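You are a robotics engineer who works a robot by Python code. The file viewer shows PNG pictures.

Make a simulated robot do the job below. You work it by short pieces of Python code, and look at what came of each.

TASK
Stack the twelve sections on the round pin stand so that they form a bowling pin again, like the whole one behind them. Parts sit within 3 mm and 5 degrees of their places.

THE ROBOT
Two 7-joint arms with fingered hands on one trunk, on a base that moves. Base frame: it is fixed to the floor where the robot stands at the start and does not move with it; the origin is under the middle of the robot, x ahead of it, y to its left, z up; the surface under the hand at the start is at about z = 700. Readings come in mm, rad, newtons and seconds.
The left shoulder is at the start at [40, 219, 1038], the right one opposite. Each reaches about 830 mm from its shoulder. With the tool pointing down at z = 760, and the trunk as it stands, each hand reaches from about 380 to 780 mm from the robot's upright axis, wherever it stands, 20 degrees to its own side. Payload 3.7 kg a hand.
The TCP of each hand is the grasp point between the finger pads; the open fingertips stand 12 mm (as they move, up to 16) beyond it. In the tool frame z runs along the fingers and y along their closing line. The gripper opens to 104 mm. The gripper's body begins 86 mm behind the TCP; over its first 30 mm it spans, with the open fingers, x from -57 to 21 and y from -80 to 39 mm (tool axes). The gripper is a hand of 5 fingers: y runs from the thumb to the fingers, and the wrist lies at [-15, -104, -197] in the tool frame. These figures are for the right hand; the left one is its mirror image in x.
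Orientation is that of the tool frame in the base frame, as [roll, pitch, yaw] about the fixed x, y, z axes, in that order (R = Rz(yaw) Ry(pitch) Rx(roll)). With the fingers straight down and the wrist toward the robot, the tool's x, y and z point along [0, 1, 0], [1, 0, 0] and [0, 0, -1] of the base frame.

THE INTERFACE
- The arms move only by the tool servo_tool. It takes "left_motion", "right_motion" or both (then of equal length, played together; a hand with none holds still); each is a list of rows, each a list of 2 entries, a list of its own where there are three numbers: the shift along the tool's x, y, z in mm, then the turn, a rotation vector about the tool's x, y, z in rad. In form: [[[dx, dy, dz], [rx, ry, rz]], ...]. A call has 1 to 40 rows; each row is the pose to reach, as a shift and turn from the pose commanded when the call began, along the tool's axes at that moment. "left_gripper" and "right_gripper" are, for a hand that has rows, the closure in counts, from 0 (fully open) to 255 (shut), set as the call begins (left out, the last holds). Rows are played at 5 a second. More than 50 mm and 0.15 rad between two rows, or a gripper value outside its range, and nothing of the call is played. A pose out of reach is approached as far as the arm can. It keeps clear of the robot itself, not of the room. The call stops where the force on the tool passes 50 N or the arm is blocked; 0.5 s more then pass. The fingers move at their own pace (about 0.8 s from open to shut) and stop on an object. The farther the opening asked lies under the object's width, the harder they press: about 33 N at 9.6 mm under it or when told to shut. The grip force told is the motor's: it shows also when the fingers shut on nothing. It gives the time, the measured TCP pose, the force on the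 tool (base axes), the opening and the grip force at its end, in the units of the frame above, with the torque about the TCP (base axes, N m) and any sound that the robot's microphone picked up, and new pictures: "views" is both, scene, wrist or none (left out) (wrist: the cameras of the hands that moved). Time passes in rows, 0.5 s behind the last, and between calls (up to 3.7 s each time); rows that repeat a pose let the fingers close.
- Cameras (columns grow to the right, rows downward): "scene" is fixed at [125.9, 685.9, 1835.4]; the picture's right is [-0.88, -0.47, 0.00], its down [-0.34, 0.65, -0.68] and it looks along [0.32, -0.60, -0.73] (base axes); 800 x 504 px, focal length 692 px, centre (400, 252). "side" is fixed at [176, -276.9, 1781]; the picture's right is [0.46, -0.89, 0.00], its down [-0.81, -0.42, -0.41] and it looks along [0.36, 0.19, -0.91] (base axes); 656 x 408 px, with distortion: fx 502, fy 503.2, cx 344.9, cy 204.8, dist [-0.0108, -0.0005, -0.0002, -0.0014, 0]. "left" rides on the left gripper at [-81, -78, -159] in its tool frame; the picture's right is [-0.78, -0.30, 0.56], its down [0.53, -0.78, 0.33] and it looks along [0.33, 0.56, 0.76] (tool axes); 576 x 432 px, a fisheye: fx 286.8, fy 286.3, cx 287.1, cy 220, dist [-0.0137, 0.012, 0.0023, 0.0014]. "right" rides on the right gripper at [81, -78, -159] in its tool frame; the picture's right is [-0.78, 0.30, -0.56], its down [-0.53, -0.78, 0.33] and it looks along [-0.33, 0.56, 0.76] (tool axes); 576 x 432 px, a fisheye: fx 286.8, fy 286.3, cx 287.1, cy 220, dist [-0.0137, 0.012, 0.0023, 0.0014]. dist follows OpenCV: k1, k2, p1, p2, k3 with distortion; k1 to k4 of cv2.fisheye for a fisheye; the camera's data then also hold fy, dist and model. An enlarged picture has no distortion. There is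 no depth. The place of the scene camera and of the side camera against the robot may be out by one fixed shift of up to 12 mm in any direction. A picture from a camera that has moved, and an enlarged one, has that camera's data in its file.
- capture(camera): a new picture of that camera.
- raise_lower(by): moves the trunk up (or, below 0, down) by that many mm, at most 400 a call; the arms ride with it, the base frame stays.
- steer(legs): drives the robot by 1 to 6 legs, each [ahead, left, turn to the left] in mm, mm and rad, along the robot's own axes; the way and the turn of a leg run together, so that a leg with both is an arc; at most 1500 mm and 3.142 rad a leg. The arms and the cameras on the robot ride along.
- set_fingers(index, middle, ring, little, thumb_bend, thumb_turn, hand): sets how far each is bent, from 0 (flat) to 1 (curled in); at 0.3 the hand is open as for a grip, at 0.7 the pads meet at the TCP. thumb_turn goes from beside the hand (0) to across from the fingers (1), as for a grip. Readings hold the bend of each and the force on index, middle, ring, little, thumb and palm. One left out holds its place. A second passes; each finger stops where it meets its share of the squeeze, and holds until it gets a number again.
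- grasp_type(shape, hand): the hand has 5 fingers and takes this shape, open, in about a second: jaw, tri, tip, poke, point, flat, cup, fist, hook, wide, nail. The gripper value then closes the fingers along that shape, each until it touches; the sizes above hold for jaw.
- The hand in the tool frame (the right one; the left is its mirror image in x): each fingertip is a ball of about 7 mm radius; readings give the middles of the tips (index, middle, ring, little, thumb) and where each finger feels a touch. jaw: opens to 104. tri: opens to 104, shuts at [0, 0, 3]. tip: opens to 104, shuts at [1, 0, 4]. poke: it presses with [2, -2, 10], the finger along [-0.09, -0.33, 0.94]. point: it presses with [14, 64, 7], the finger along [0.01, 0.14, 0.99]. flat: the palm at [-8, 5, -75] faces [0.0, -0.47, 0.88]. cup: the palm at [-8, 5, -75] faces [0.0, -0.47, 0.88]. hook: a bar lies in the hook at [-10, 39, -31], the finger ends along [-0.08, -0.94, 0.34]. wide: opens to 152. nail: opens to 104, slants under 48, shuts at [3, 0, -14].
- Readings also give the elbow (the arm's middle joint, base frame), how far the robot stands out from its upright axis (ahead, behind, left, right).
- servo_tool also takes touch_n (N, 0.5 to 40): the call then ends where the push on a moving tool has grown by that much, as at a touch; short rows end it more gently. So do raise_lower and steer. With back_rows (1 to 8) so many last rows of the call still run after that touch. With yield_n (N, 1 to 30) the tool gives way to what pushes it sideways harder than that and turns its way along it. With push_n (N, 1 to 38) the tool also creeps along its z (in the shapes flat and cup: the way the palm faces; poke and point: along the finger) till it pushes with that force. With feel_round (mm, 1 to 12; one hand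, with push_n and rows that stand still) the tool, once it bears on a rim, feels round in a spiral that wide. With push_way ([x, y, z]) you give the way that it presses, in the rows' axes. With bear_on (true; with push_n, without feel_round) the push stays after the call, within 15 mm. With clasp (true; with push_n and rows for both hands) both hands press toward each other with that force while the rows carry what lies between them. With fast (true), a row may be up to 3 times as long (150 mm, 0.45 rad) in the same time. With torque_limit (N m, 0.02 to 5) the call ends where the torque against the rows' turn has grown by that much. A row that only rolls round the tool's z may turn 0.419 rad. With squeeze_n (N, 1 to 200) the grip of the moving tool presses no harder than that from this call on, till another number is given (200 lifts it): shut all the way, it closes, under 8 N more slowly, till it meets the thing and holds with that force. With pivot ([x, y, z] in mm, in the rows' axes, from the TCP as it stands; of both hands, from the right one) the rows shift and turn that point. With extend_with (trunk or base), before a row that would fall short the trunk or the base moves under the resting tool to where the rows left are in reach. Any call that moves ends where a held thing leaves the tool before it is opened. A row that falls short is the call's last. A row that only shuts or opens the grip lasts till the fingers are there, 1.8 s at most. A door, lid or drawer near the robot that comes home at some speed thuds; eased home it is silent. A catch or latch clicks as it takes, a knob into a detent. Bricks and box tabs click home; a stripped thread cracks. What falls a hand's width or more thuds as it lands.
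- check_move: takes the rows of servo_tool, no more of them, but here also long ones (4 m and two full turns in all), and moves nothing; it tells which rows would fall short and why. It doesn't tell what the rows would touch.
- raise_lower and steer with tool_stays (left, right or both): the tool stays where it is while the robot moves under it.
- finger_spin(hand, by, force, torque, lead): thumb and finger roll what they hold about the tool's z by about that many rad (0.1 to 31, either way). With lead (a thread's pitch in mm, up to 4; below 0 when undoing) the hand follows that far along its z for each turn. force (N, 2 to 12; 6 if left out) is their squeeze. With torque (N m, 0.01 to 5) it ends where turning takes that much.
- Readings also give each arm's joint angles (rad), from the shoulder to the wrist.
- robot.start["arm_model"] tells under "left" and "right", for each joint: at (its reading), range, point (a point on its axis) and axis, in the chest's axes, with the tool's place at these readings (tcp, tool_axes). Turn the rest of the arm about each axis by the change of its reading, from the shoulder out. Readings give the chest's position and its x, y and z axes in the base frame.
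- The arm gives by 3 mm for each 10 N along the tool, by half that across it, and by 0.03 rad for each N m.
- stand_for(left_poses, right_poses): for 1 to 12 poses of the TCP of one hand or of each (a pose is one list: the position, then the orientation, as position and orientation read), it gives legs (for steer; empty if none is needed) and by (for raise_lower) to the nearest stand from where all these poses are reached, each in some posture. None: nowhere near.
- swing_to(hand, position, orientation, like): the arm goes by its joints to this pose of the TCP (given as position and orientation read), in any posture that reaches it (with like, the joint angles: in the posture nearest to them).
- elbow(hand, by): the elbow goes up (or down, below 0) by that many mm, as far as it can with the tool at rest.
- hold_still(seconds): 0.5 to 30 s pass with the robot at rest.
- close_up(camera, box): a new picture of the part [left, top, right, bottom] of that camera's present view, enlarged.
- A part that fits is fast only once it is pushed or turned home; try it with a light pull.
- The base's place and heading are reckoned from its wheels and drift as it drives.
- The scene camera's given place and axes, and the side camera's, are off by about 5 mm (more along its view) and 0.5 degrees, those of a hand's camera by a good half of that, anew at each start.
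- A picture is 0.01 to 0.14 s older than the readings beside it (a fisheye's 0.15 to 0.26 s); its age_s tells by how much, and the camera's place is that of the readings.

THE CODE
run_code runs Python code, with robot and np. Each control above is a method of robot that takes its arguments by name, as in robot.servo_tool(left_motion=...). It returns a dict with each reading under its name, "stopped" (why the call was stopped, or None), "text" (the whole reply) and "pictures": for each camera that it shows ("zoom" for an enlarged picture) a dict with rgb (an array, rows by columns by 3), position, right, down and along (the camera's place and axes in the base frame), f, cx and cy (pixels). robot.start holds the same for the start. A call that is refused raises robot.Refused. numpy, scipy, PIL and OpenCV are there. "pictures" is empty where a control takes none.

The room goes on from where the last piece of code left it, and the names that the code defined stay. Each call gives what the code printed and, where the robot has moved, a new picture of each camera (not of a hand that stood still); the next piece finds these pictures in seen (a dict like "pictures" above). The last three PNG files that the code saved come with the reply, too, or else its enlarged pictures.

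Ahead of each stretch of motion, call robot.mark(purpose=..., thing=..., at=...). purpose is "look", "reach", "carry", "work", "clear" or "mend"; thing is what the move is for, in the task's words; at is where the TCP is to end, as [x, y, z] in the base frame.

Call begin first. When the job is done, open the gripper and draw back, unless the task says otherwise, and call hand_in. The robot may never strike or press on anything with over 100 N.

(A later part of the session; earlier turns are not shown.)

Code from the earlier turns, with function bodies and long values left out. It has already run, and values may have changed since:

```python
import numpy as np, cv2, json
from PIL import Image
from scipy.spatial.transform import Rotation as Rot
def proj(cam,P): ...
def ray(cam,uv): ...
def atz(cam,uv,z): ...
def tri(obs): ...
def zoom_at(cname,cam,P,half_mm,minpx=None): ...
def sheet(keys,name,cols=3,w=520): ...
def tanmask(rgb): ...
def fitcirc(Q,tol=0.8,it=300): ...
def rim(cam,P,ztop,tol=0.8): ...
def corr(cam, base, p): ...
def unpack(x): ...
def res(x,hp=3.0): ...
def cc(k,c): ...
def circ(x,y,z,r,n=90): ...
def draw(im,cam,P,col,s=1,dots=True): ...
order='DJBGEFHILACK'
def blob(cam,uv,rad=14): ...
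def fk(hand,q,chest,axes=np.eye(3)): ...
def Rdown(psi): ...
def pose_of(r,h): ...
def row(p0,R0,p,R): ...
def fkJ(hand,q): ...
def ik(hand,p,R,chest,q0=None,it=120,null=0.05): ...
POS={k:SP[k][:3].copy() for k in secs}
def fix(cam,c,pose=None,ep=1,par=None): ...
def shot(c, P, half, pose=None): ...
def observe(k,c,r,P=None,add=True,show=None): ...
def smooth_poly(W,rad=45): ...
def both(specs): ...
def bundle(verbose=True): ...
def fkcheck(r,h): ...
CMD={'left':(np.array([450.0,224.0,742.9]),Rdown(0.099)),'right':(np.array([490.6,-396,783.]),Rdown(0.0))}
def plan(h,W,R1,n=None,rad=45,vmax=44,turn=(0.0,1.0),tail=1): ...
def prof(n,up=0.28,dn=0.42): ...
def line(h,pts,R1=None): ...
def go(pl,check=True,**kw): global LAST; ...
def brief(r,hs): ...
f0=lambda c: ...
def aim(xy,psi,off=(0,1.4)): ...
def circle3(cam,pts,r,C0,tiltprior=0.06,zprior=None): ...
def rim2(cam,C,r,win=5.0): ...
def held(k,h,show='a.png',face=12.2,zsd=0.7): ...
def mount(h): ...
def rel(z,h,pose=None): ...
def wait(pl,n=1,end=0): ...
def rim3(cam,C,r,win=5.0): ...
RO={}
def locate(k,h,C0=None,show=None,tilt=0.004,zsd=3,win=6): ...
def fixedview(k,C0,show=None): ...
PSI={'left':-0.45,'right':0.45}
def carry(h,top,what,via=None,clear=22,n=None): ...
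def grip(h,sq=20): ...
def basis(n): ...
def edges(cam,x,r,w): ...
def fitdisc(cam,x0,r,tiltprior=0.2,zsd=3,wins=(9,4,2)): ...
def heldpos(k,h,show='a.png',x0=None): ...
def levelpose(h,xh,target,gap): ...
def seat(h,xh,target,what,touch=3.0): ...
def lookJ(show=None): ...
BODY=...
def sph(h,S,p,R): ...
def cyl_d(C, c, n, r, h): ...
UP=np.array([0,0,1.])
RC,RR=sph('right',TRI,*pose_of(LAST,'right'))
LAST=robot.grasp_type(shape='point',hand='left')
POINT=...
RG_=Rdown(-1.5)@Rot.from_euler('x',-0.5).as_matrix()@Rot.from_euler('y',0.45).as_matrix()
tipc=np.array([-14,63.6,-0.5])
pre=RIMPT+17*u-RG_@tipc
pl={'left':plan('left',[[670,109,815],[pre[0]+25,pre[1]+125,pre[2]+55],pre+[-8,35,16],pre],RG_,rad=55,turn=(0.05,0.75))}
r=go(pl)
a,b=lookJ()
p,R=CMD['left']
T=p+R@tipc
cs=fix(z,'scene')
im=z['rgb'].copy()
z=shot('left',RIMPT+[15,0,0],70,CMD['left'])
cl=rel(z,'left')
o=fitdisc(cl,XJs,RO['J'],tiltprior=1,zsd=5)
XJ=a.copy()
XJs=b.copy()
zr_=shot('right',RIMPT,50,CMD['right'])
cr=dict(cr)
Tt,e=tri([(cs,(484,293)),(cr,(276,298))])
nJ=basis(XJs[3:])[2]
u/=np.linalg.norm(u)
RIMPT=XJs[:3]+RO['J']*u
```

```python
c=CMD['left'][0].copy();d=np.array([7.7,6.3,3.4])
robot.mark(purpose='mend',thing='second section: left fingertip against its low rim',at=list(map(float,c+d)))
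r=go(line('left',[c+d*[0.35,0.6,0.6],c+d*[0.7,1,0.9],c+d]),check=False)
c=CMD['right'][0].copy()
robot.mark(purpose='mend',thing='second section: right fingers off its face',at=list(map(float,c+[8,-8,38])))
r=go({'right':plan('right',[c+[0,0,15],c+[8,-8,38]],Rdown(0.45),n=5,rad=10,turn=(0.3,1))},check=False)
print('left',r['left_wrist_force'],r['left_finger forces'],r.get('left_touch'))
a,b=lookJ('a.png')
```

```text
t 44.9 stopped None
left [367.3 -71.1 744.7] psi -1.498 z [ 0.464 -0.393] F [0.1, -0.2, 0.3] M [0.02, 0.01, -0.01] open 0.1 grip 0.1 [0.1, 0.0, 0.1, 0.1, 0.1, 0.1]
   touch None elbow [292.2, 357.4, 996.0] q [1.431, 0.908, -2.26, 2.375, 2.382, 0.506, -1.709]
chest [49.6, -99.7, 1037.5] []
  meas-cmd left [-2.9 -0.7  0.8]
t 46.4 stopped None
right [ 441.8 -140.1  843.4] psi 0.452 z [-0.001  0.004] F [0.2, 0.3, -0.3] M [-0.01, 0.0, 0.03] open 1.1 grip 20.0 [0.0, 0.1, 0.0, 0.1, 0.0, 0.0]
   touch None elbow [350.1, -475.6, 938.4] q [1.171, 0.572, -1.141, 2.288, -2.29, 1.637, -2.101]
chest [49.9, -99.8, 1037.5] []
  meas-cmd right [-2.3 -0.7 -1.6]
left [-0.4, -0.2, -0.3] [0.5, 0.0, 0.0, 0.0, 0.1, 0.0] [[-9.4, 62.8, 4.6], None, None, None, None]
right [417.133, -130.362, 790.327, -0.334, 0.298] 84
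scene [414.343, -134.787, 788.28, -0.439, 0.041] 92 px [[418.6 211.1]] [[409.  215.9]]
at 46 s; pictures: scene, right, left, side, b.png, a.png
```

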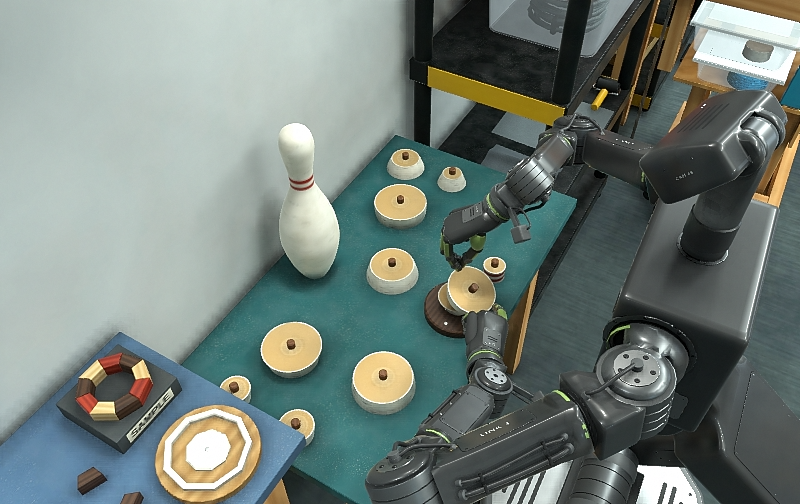

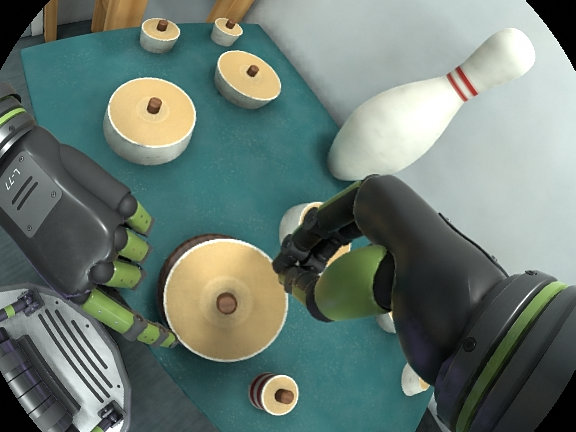

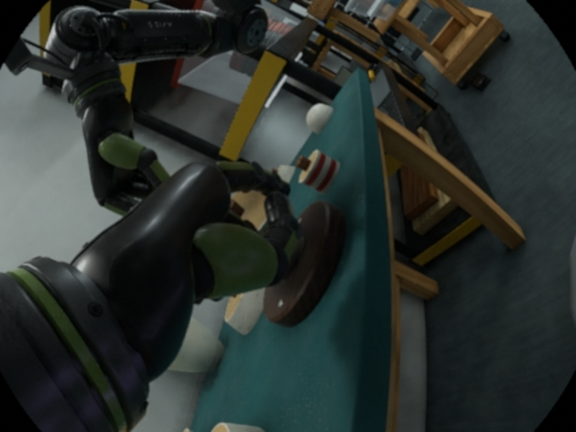

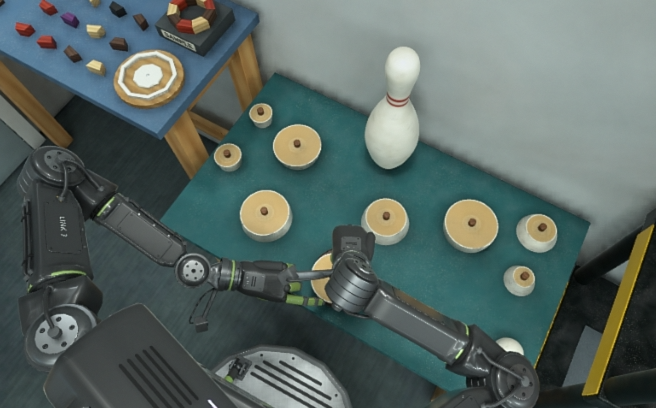

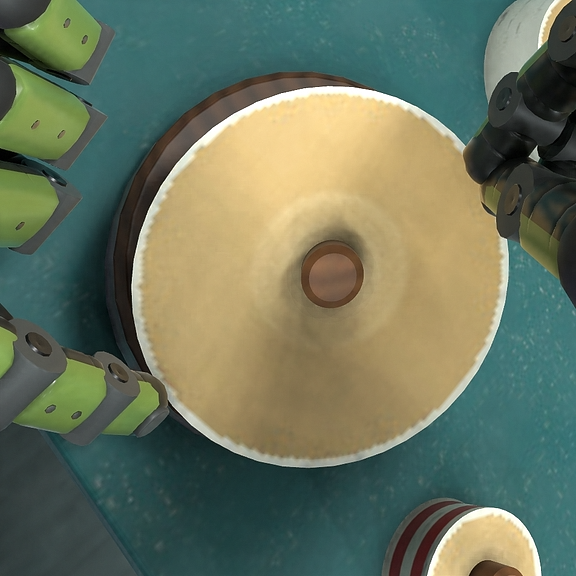

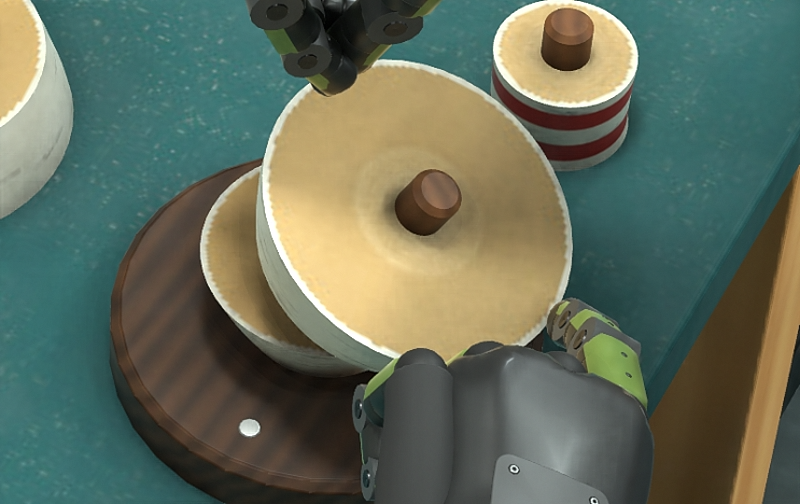

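```python
XJs=b.copy()
c=CMD['left'][0].copy();d=np.array([1,-0.05,0.47])
robot.mark(purpose='mend',thing='second section: push it onto the peg of the first',at=list(map(float,c+17*d)))
r=go(line('left',[c+s*d for s in(1.5,4,6.5,9,11.5,13.5,15.5,17)]),touch_n=5.0)
for x0 in([441.9,-136.7,782,0,0],[429,-136,790,-0.3,0]):
    z=shot('scene',np.array([430,-136,770.]),75);cs=fix(z,'scene');o=fitdisc(cs,np.array(x0,float),RO['J'],tiltprior=1,zsd=2)
    if o is not None:print(o[0].round(3).tolist(),len(o[1]))
Image.fromarray(z['rgb']).save('a.png')
```

```text
t 48.4 stopped None
left [385.8 -72.  752.4] psi -1.498 z [ 0.464 -0.393] F [0.4, 0.1, -0.4] M [0.03, 0.0, -0.08] open 0.1 grip 0.0 [0.0, 0.0, 0.0, 0.0, 0.0, 0.1]
   touch None elbow [293.4, 358.1, 1002.5] q [1.473, 0.902, -2.241, 2.347, 2.412, 0.464, -1.681]
chest [50.1, -99.9, 1037.5] []
  meas-cmd left [-1.4 -0.8  0.5]
[442.397, -136.393, 781.058, 0.002, 0.001] 111
[442.486, -136.612, 780.775, 0.002, 0.002] 108
at 48 s; pictures: scene, left, side, a.png
```

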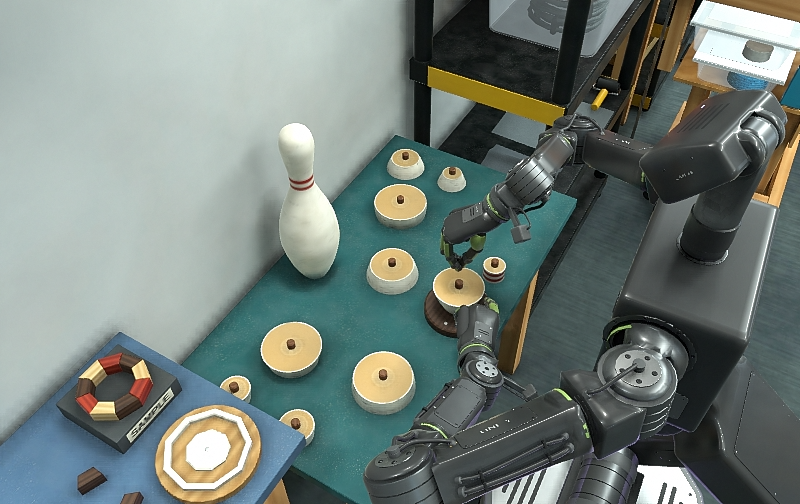

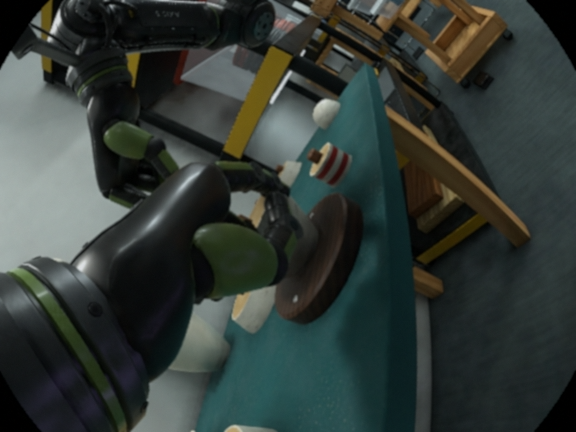

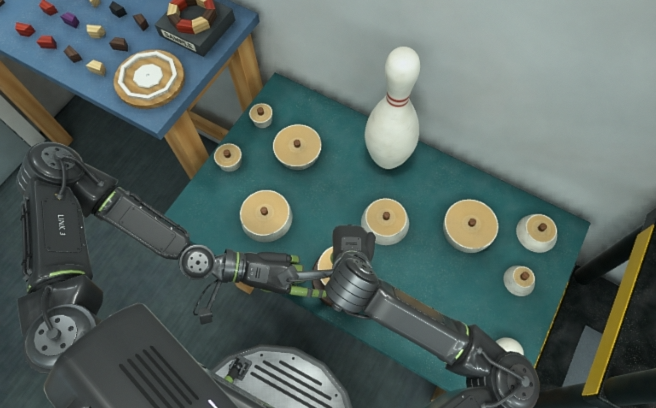

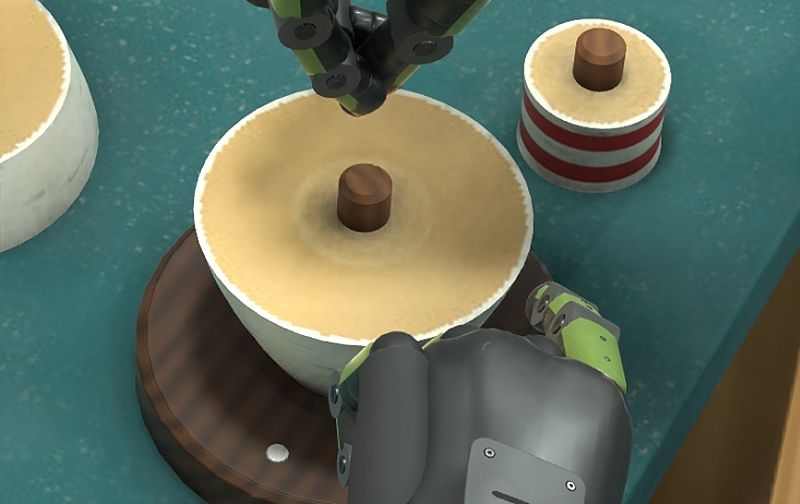

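```python
TOP=np.array([442.4,-136.5,781.5])
xt=locate('J','right',C0=TOP)
OFF={'right':xt[:3]-TOP,'left':np.zeros(3)};print(OFF)
WIDE=[(6,84,-10,8),(-11,84,-10,8),(-28,84,-12,8),(-43,80,-28,8),(0,-84,-10,9),(-15,70,-45,28),(0,-65,-50,15),(-10,40,-78,28)]+BODY
def stackobs(nplaced):
    o=[(np.array([442,-137,720.]),68,21)]
    for i,k in enumerate(order[:nplaced]):
        r=max(RO.get(k,32),RO[order[i-1]] if i else 26);o.append((np.array([442,-137,719.5+31.2*(i+1)]),r,31.2))
    if nplaced<12:o.append((np.array([442,-137,719.5+31.2*nplaced+14]),8,14))
    return o
def clearance(h,pl,S,nplaced,skip='',heldr=None):
    worst={}
    for i,(p_,R_) in enumerate(zip(pl['P'],pl['R'])):
        C,r_=sph(h,S,p_,R_)
        if heldr:
            a=np.linspace(0,6.28,12,endpoint=False);C=np.vstack([C,p_+np.c_[heldr*np.cos(a),heldr*np.sin(a),np.full(12,-22.)]]);r_=np.r_[r_,np.zeros(12)]
        ob={'stack':stackobs(nplaced),'pin':[(np.array([760,-95,900.]),61,200),(np.array([760,-95,1081.]),34,200)]}
        for k in order[nplaced:]:
            if k not in skip:ob[k]=[(POS[k],max(RO.get(k,32),RO[order[order.index(k)-1]]),31),(POS[k]+[0,0,14],8,14)]
        for name,ls in ob.items():
            d=min((cyl_d(C,c_,UP,rr,hh)-r_).min() for c_,rr,hh in ls)
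            if name not in worst or d<worst[name][0]:worst[name]=(round(d),i)
        for name,lo,hi in(('blue',[488,300,820],[875,900,915]),('rack',[400,-1200,0],[830,-641,1800]),('wall',[870,-900,0],[1200,900,2000])):
            d=(np.linalg.norm(np.maximum(np.maximum(lo-C,C-hi),0),axis=1)-r_).min()
            if name not in worst or d<worst[name][0]:worst[name]=(round(d),i)
    print(h,len(pl['P']),'rows; clearance',{k:v for k,v in sorted(worst.items(),key=lambda kv:kv[1][0])[:5]})
cl_=CMD['left'][0];cr_=CMD['right'][0]
pl=both({'left':dict(W=[cl_+[-22,45,22],[400,60,815],[678,108,815],[678,108,785]],R1=Rdown(0.0),rad=45,turn=(0.17,0.9)),
         'right':dict(W=[[600,-275,850],[682,-339,815],[682,-339,785]],R1=Rdown(0.0),rad=40,turn=(0.05,0.9))})
clearance('left',pl['left'],POINT,2);clearance('right',pl['right'],WIDE,2)
print(robot.check_move(left_motion=pl['left']['rows'],right_motion=pl['right']['rows'])['text'])
```

```text
J right at [ 444.1 -135.1  782.5] tilt [-0.001  0.001] sd [0.08 0.05 0.18] | flat [ 444.5 -135.3] 0.5 n 96 | in tool [ 3.9  1.8 62.5] | camdata-cmd [-2.3 -2.9 -1.9]
{'right': array([1.66433361, 1.37614063, 0.96026284]), 'left': array([0., 0., 0.])}
left 24 rows; clearance {'stack': (7, 0), 'B': (46, 23), 'E': (95, 11), 'A': (103, 23), 'L': (115, 0)}
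right 24 rows; clearance {'G': (57, 23), 'stack': (69, 3), 'H': (90, 23), 'wall': (90, 20), 'pin': (101, 10)}
left hand would fall short: row 9, 10, 11, 12, 13, 14, 15, 16, 17, 18, 19, 20, 21, 22, 23, 24 (row 9: joint 3, 4, 5 at its end (1 is at the shoulder); short by 24.0 mm and 0.105 rad; another posture of the arm reaches the last pose; with extend_with the robot looks for a place from which the rows are in reach)
left fingertips at the last pose, as now bent (base frame): [[739.0, 95.0, 787.0], [669.0, 118.0, 844.0], [666.0, 132.0, 850.0], [666.0, 144.0, 854.0], [707.0, 90.0, 814.0]]
right fingertips at the last pose, as now bent (base frame): [[686.0, -332.0, 781.0], [680.0, -350.0, 785.0], [677.0, -365.0, 849.0], [675.0, -377.0, 854.0], [682.0, -339.0, 784.0]]
at 48 s; pictures: scene, side, 296_zoom.png
```

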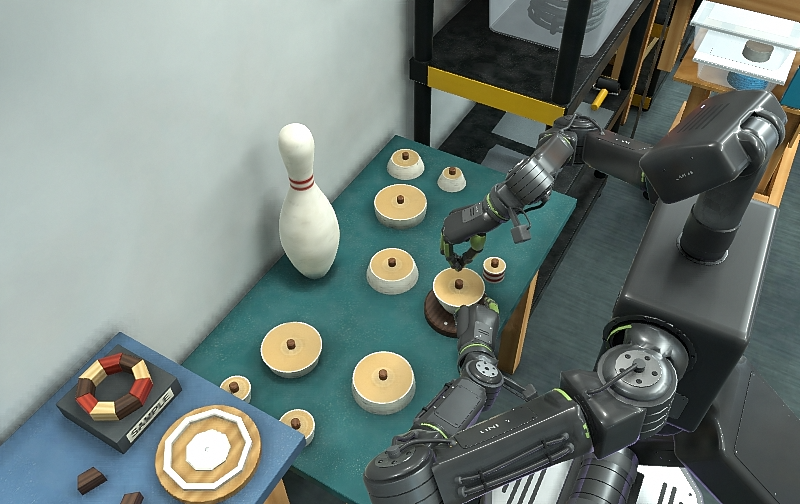

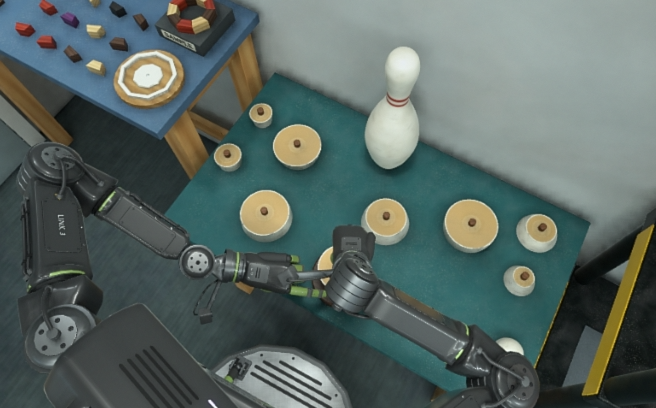

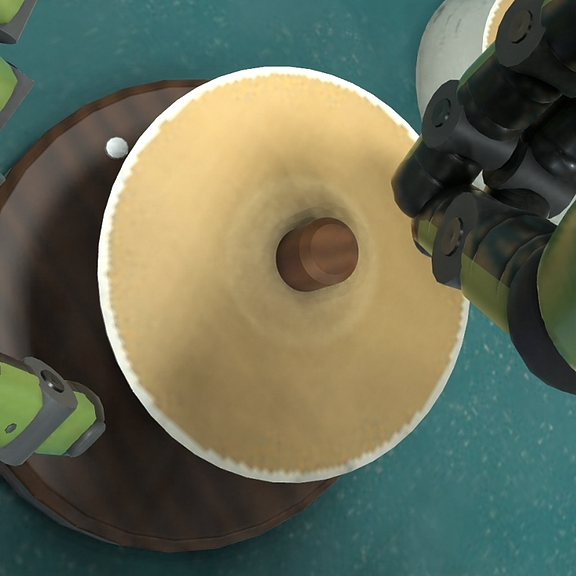

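```python
for W,turn in [([cl_+[-25,40,12],[387,48,797],[670,109,815],[678,108,785]],(0.25,0.95)),
               ([cl_+[-25,40,12],[387,48,797],[670,109,815],[678,108,785]],(0.35,0.95)),
               ([cl_+[-20,45,15],[410,70,805],[678,108,810],[678,108,785]],(0.3,0.97)),
               ([cl_+[-20,45,15],[410,70,805],[678,108,810],[678,108,785]],(0.45,0.97))]:
    p_=plan('left',W,Rdown(0.0),rad=55,turn=turn);clearance('left',p_,POINT,2)
    print(turn,robot.check_move(left_motion=p_['rows'])['text'].split('\n')[0][:250])
```

```text
left 25 rows; clearance {'stack': (7, 0), 'B': (46, 24), 'E': (83, 11), 'blue': (101, 14), 'A': (103, 24)}
(0.25, 0.95) left hand would fall short: row 12, 13, 14, 15, 16, 17, 18, 19, 20, 21, 22, 23, 24, 25 (row 12: joint 3, 5 at its end (1 is at the shoulder); short by 16.0 mm and 0.087 rad; another posture of the arm reaches the last pose; with extend_with the robot
left 29 rows; clearance {'stack': (6, 0), 'B': (46, 28), 'E': (83, 13), 'blue': (88, 15), 'A': (103, 28)}
(0.35, 0.95) every row is in reach
left 26 rows; clearance {'stack': (6, 0), 'B': (46, 25), 'E': (86, 12), 'blue': (87, 14), 'A': (103, 25)}
(0.3, 0.97) every row is in reach
left 33 rows; clearance {'stack': (6, 0), 'B': (46, 32), 'blue': (60, 16), 'E': (82, 16), 'A': (103, 32)}
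(0.45, 0.97) every row is in reach
at 48 s; pictures: scene, side
```

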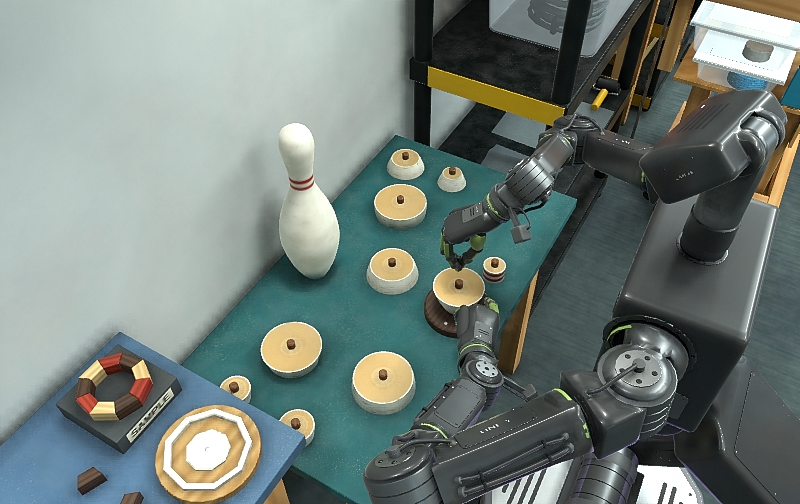

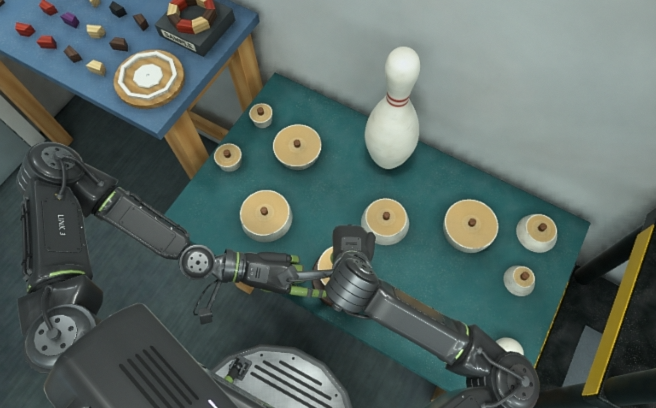

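```python
pl=both({'left':dict(W=[cl_+[-20,45,15],[410,70,805],[678,108,810],[678,108,780]],R1=Rdown(0.0),rad=55,turn=(0.3,0.97)),
         'right':dict(W=[[600,-275,850],[682,-339,815],[682,-339,780]],R1=Rdown(0.0),rad=40,turn=(0.05,0.9))})
robot.mark(purpose='reach',thing='third section (left hand) and fourth section (right hand)',at=[678,108,780])
r=go(pl,right_gripper=0)
LAST=robot.grasp_type(shape='wide',hand='left');LAST=robot.grasp_type(shape='wide',hand='right')
for h in('left','right'):print(LAST[h+'_fingertips'],LAST[h+'_bend'],LAST[h+'_opening'])
xB=locate('B','left',show='a.png');xG=locate('G','right',show='b.png')
```

```text
t 54.8 stopped None
left [676.5 108.3 781.6] psi -0.001 z [0.002 0.012] F [-0.4, -0.1, 0.0] M [0.02, -0.02, 0.02] open 0.1 grip 0.1 [0.0, 0.0, 0.0, 0.0, 0.1, 0.0]
   touch None elbow [340.7, 303.6, 982.4] q [1.344, 0.681, -1.398, 1.443, 0.913, -1.121, 0.852]
right [ 680.  -339.6  778.4] psi -0.001 z [-0.004 -0.002] F [0.4, -0.5, -0.7] M [0.01, 0.05, -0.02] open 102.7 grip 0.1 [0.0, 0.0, 0.0, 0.0, 0.0, 0.1]
   touch None elbow [327.9, -505.2, 942.2] q [1.143, 0.691, -1.073, 1.414, -2.313, 1.199, -2.482]
chest [51.9, -99.7, 1037.2] []
  meas-cmd left [-1.5  0.3  1.6]
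  meas-cmd right [-2.  -0.6 -1.6]
[[-6.4, 82.6, -14.5], [11.1, 83.2, -13.0], [27.5, 83.8, -17.2], [44.8, 76.8, -37.7], [-0.4, -84.2, -14.9]] [0.14, 0.16, 0.13, 0.0, 0.0, 1.0] 151.7
[[6.0, 81.6, -13.3], [-10.1, 81.9, -13.6], [-29.5, 74.0, -11.2], [-47.2, 70.1, -29.2], [-0.9, -84.4, -14.3]] [0.14, 0.16, 0.2, 0.13, 0.0, 1.0] 150.4
B left at [678.5 108.6 728.8] tilt [-0.001  0.007] sd [0.08 0.07 0.2 ] | flat [677.  106.9] -2.3 n 126 | in tool [ 0.6  0.5 51.2] | camdata-cmd [-1.1 -1.4  1.7]
G right at [ 682.7 -339.4  733.7] tilt [-0.002 -0.004] sd [0.11 0.07 0.26] | flat [ 683.  -339.6] 0.4 n 78 | in tool [-0.4  0.7 46.3] | camdata-cmd [-0.4 -2.3 -0.3]
at 57 s; pictures: scene, right, left, side, a.png, b.png
```

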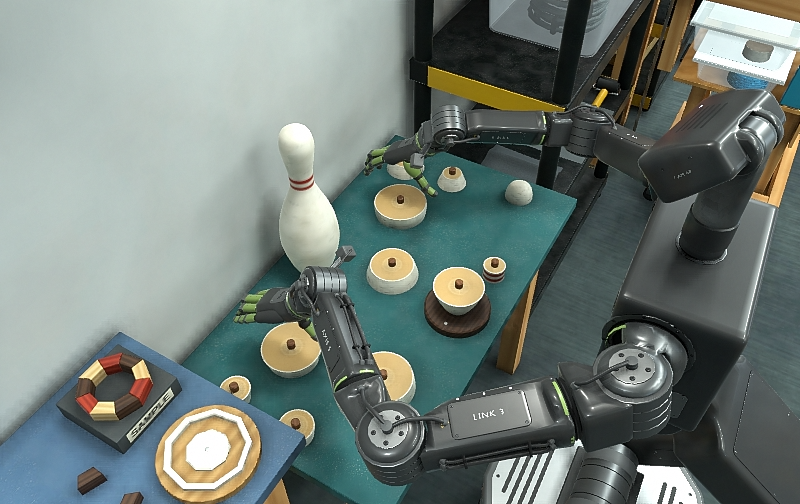

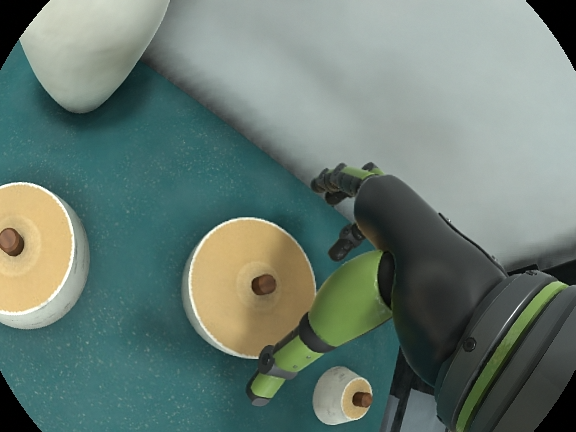

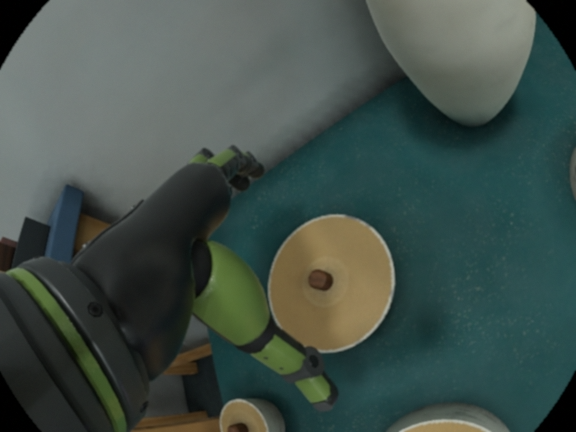

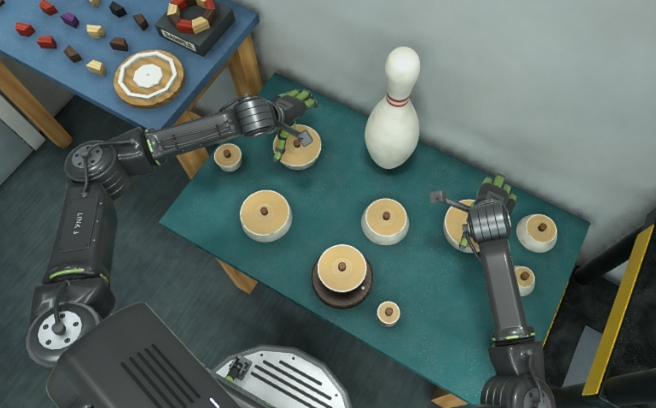

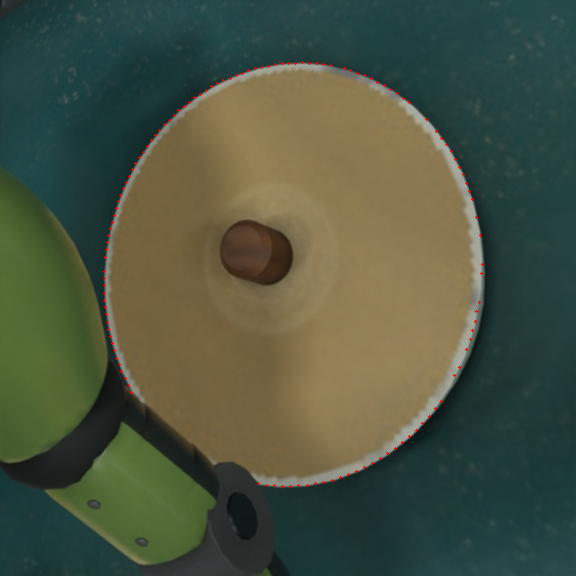

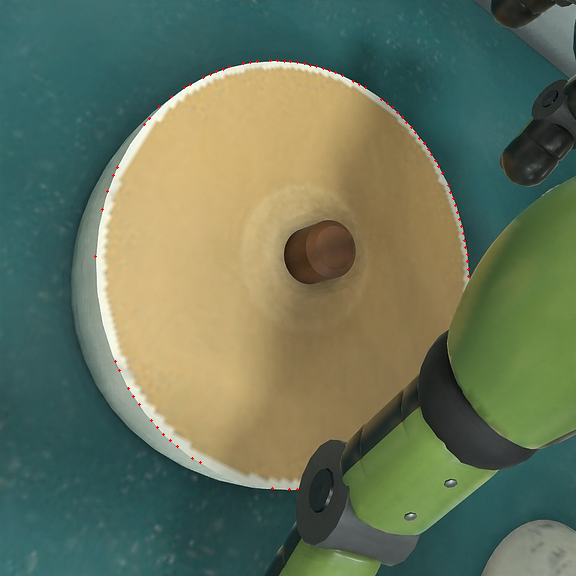

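```python
def cnt(mm,full):return int(round(255*(1-mm/full)))
SOFF={'left':(2,0),'right':(-2,0)}
tb=aim(xB,0.0,SOFF['left']);tg=aim(xG,0.0,SOFF['right'])
pl=both({'left':dict(W=[[tb[0],tb[1],760],[tb[0],tb[1],xB[2]-11]],R1=Rdown(0.0),rad=10,vmax=20),
         'right':dict(W=[[tg[0],tg[1],760],[tg[0],tg[1],xG[2]-12.5]],R1=Rdown(0.0),rad=10,vmax=20)})
robot.mark(purpose='reach',thing='third section (left hand) and fourth section (right hand), round their sides',at=[tb[0],tb[1],xB[2]-11])
r=go(pl,left_gripper=cnt(138,152),right_gripper=cnt(141,152))
for h in('left','right'):print(LAST[h+'_fingertips'],LAST[h+'_bend'],LAST[h+'_opening'])
xB2=locate('B','left',C0=xB[:3],show='a.png');xG2=locate('G','right',C0=xG[:3],show='b.png')
```

```text
t 58.2 stopped None
left [676.7 106.7 720.8] psi -0.001 z [0.002 0.012] F [-1.0, 0.1, 0.8] M [0.03, 0.02, 0.03] open 140.7 grip 0.1 [0.0, 0.0, 0.1, 0.0, 0.0, 0.0]
   touch None elbow [338.9, 297.5, 959.3] q [1.244, 0.649, -1.436, 1.377, 0.827, -1.005, 0.894]
right [ 680.3 -336.7  719. ] psi -0.001 z [-0.004 -0.002] F [0.8, 0.5, -0.3] M [0.03, 0.01, -0.04] open 141.0 grip 0.1 [0.0, 0.0, 0.1, 0.1, 0.1, 0.0]
   touch None elbow [321.3, -499.3, 916.0] q [1.044, 0.66, -1.089, 1.349, -2.388, 1.08, -2.468]
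chest [51.1, -100.5, 1039.0] []
  meas-cmd left [-1.8  0.1  3. ]
  meas-cmd right [-2.4  0.7 -2.2]
[[-5.1, 73.4, -8.2], [10.9, 76.2, -7.5], [27.6, 76.9, -11.0], [44.9, 73.3, -32.3], [0.5, -74.7, -8.0]] [0.21, 0.21, 0.18, 0.07, 0.0, 1.0] 140.7
[[6.4, 76.6, -8.9], [-10.5, 78.2, -7.9], [-28.1, 78.0, -11.9], [-44.9, 74.2, -32.9], [-0.3, -78.0, -8.8]] [0.19, 0.2, 0.17, 0.07, 0.0, 1.0] 141.0
B left at [679.3 110.  728.8] tilt [-0.     0.007] sd [0.21 0.08 0.36] | flat [679.3 109.8] -0.3 n 71 | in tool [  3.4   0.7 -10.9] | camdata-cmd [-1.1 -1.5  2.2]
G right at [ 683.2 -340.1  734.1] tilt [-0.002 -0.002] sd [0.22 0.1  0.38] | flat [ 683.5 -340.4] 0.4 n 71 | in tool [ -2.8   0.5 -12.9] | camdata-cmd [-0.6 -2.3 -1.7]
at 58 s; pictures: scene, right, left, side, a.png, b.png
```

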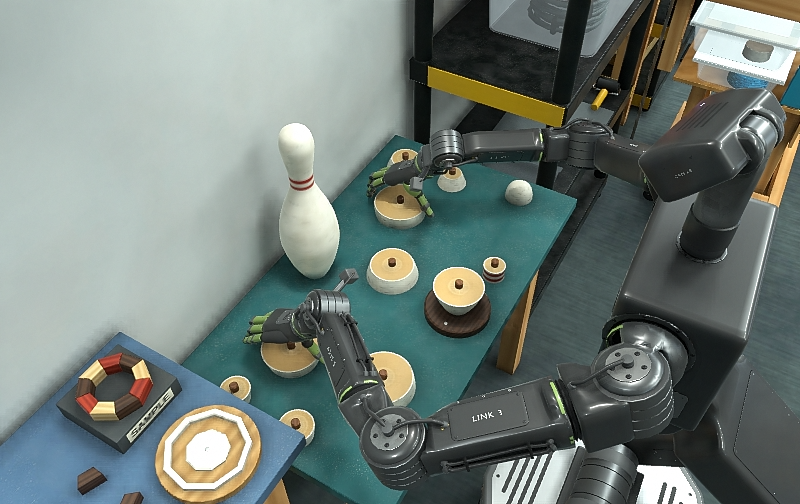

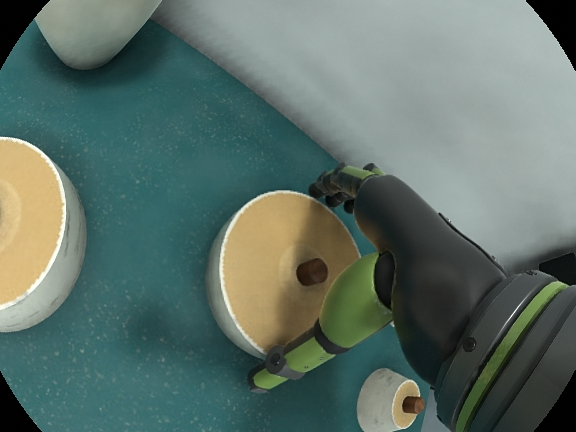

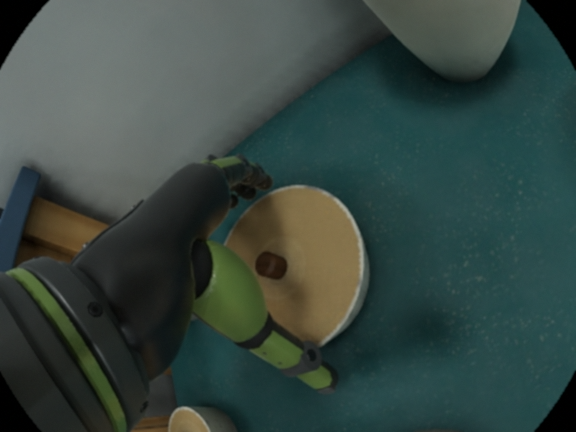

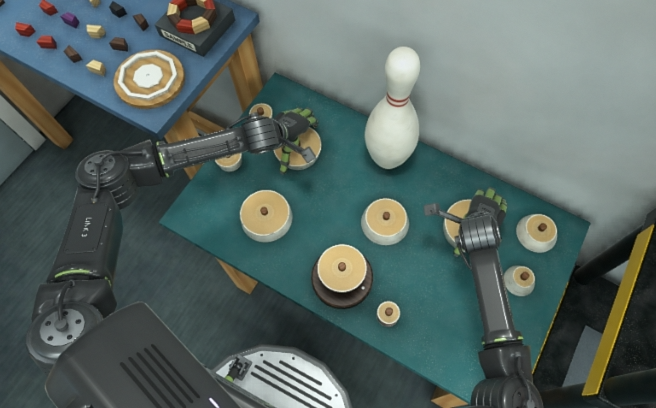

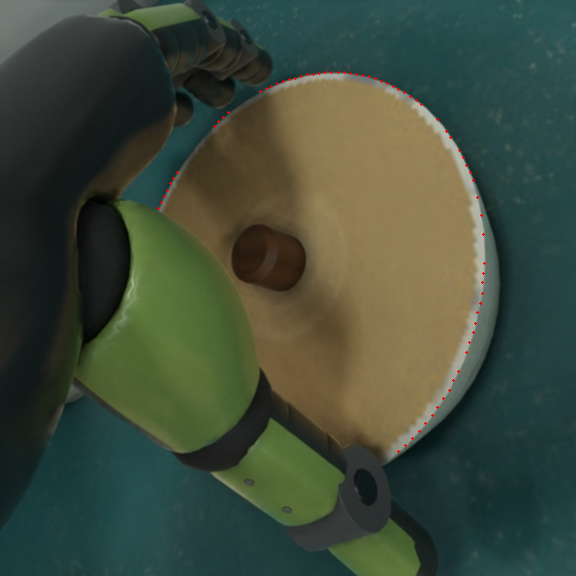

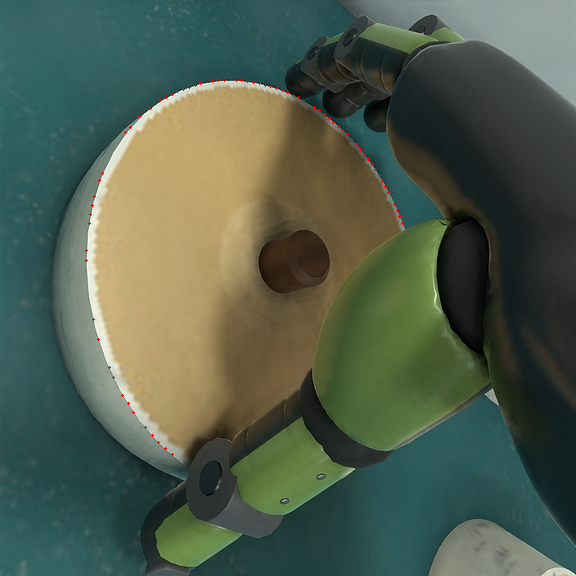

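```python
def grip(h,count,sq=14):
    c=CMD[h][0]
    r=go(line(h,[c,c]),check=False,squeeze_n=sq,**{h+'_gripper':count})
    print(r[h+'_fingertips'],r[h+'_bend'])
    f=r[h+'_finger forces'];assert f[4]>3.5 and f[0]+f[1]>3,'grip'
def heldpos(k,h,show='a.png',C=None,quiet=False):
    p,R=CMD[h];C0=p+R@(INH[h] if C is None else np.array(C))
    z=shot(h,C0,RO[k]+18,(p,R));cam=rel(z,h)
    x,pts,sd=fitdisc(cam,np.r_[C0,0,0],RO[k])
    n=basis(x[3:])[2];B=x[:3]-31.3*n;INH[h]=R.T@(x[:3]-p)
    print('held',k,'top',x[:3].round(1),'tilt',x[3:].round(3),'sd',sd.round(3),'n',len(pts),'in tool',INH[h].round(1),'bottom',B.round(1))
    if show:
        im=z['rgb'].copy()
        for u in pts:cv2.circle(im,(int(u[0]),int(u[1])),1,(255,0,0),-1)
        e1,e2,n=basis(x[3:]);a=np.linspace(0,6.28,50);rb=RO[order[order.index(k)-1]]
        draw(im,cam,B+rb*(np.outer(np.cos(a),e1)+np.outer(np.sin(a),e2)),(0,0,255))
        Image.fromarray(im).save(show)
    return x,B
INH={'left':np.array([3,0.5,-11.]),'right':np.array([-2.5,0.5,-13.])}
robot.mark(purpose='reach',thing='third section, round its side',at=list(map(float,CMD['left'][0])))
grip('left',cnt(105,152))
xh,B=heldpos('B','left')
z=shot('scene',POS['B']+[0,0,10],90);Image.fromarray(z['rgb']).save('b.png')
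```

```text
t 59.6 stopped stopped in row 1 (left hand): the held thing left the tool; the commanded pose is now the measured one
left [677.  106.4 722.8] psi -0.001 z [0.003 0.01 ] F [0.31, 0.15, 0.31] M [-0.04, -0.11, -0.01] open 109.4 grip 13.7 [12.5, 2.5, 0.5, 0.0, 16.4, 0.0]
   touch [[-7.1, 54.9, -9.1], [11.4, 52.9, 2.4], [25.1, 51.3, -6.7], None, [-1.4, -59.3, -9.5]] elbow [343.1, 293.4, 957.4] q [1.246, 0.651, -1.435, 1.377, 0.831, -1.007, 0.89]
chest [51.2, -101.1, 1038.2] ['stopped in row 1 (left hand): the held thing left the tool; the commanded pose is now the measured one']
  meas-cmd left [-1.5 -0.2  5. ]
[[-6.5, 64.3, 0.4], [10.9, 58.7, 3.6], [27.8, 55.3, 0.3], [43.0, 54.3, -18.2], [-0.6, -64.7, -1.4]] [0.26, 0.3, 0.33, 0.34, 0.19, 0.97]
held B top [677.7 109.3 728.1] tilt [0.002 0.009] sd [0.378 0.146 0.726 0.007 0.004] n 65 in tool [  2.8  -0.8 -10.2] bottom [677.7 109.1 696.8]
at 60 s; pictures: scene, left, side, a.png, b.png
```

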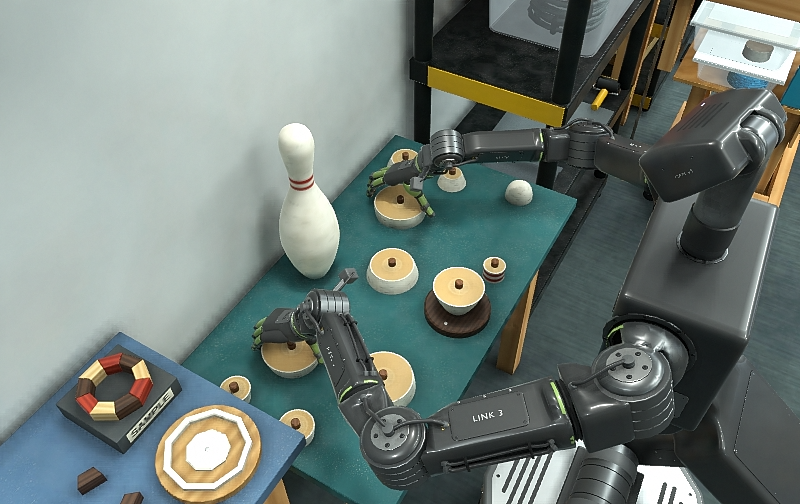

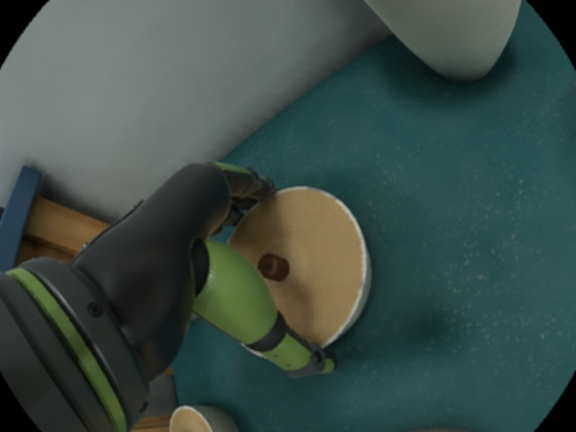

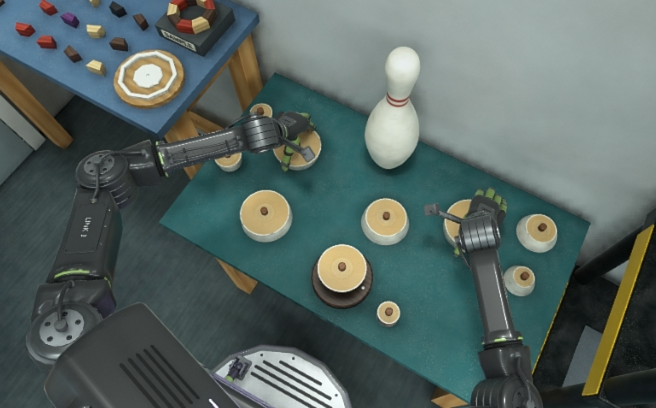

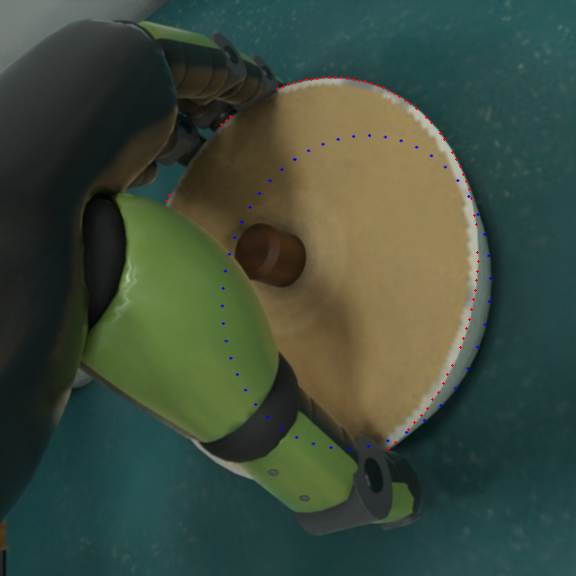

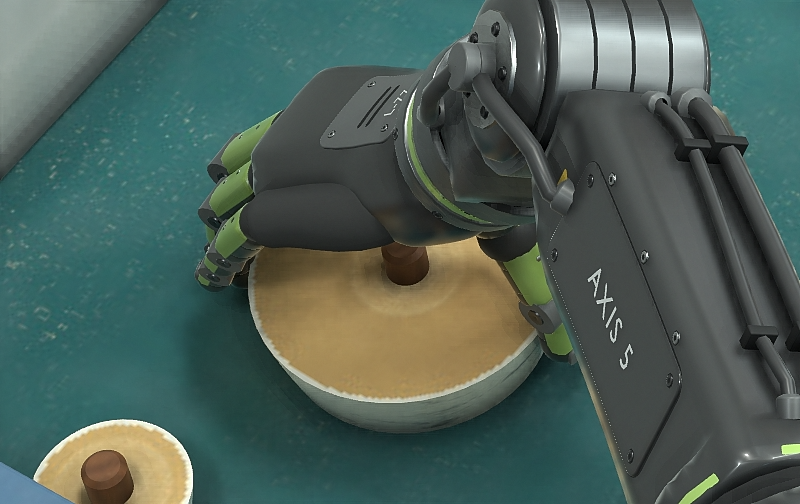

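```python
def carry(h,k,top,what,via=None,clear=20,gap=21,n=None,psi=None,**kw):
    c=CMD[h][0];R1=Rdown(PSI[h] if psi is None else psi)
    t=np.array(top)+[0,0,gap+31.3]-R1@INH[h]
    W=via(c,t) if via else [[c[0],c[1],t[2]+clear],[t[0],t[1],t[2]+clear]]
    pl={h:plan(h,W+[t],R1,rad=45,turn=(0.08,0.92),n=n)}
    clearance(h,pl[h],HAND[h],order.index(k),skip=k,heldr=max(RO.get(k,32),RO[order[order.index(k)-1]]))
    robot.mark(purpose='carry',thing=what,at=[float(t[0]),float(t[1]),float(t[2]-gap)])
    return go(pl,**kw)
GRIPW=[(6,65,0,8),(-11,62,2,8),(-28,58,0,8),(-43,55,-18,8),(0,-65,0,9),(-15,58,-45,26),(0,-58,-45,15),(-10,40,-78,28)]+BODY
HAND={'left':GRIPW,'right':GRIPW}
grip('left',cnt(98,152),15)
carry('left','B',TOP,'third section onto the stack')
xh,B=heldpos('B','left')
xt=locate('J','left',C0=TOP,show='b.png')
def sceneheld(k,x,show=None):
    z=shot('scene',x[:3]-[0,0,20],RO[k]+30);cm=fix(z,'scene');o=fitdisc(cm,x,RO[k],zsd=1)
    if show:Image.fromarray(z['rgb']).save(show)
    if o is not None:print('scene',k,o[0].round(3).tolist(),len(o[1]))
sceneheld('B',xh,'c.png')
```

```text
t 60.4 stopped None
left [677.  106.3 722.3] psi -0.001 z [0.003 0.01 ] F [-1.73, 0.2, 2.27] M [-0.02, -0.02, 0.04] open 110.7 grip 14.6 [14.5, 2.9, 1.3, 0.0, 19.8, 0.0]
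   touch [[-6.4, 56.0, -10.4], [10.9, 53.9, 2.1], [26.0, 50.4, -1.2], None, [-1.1, -57.9, -10.0]] elbow [343.1, 293.4, 957.4] q [1.246, 0.651, -1.435, 1.377, 0.829, -1.007, 0.892]
chest [51.4, -101.1, 1038.2] []
  meas-cmd left [-1.5 -0.3  4.5]
[[-6.2, 62.1, 0.8], [11.5, 59.0, 3.4], [28.1, 54.1, 0.2], [43.0, 54.3, -18.2], [-0.8, -63.3, -0.5]] [0.28, 0.3, 0.33, 0.34, 0.18, 0.96]
left 16 rows; clearance {'stack': (20, 15), 'A': (50, 1), 'E': (57, 1), 'pin': (69, 7), 'C': (81, 1)}
t 64.1 stopped None
left [ 441.3 -143.1  833. ] psi -0.450 z [0.016 0.007] F [1.1, -0.7, 16.9] M [0.2, 0.05, -0.01] open 106.2 grip 14.8 [3.1, 6.2, 9.2, 7.7, 18.8, 0.0]
   touch [[-0.9, 49.0, 7.6], [9.0, 51.8, 3.0], [26.8, 52.2, -24.2], [42.8, 41.9, -33.7], [-2.4, -57.2, -10.3]] elbow [390.8, 205.0, 996.0] q [1.41, 0.33, -1.457, 2.128, 0.836, -1.539, 1.292]
chest [49.3, -101.4, 1040.6] []
  meas-cmd left [-0.6 -3.8  9.4]
Traceback (most recent call last):
  File "code48", line 14, in <module>
    xh,B=heldpos('B','left')
         ~~~~~~~^^^^^^^^^^^^
  File "code47", line 10, in heldpos
    x,pts,sd=fitdisc(cam,np.r_[C0,0,0],RO[k])
    ^^^^^^^^
TypeError: cannot unpack non-iterable NoneType object
at 64 s; pictures: scene, left, side, 330_zoom.png
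```

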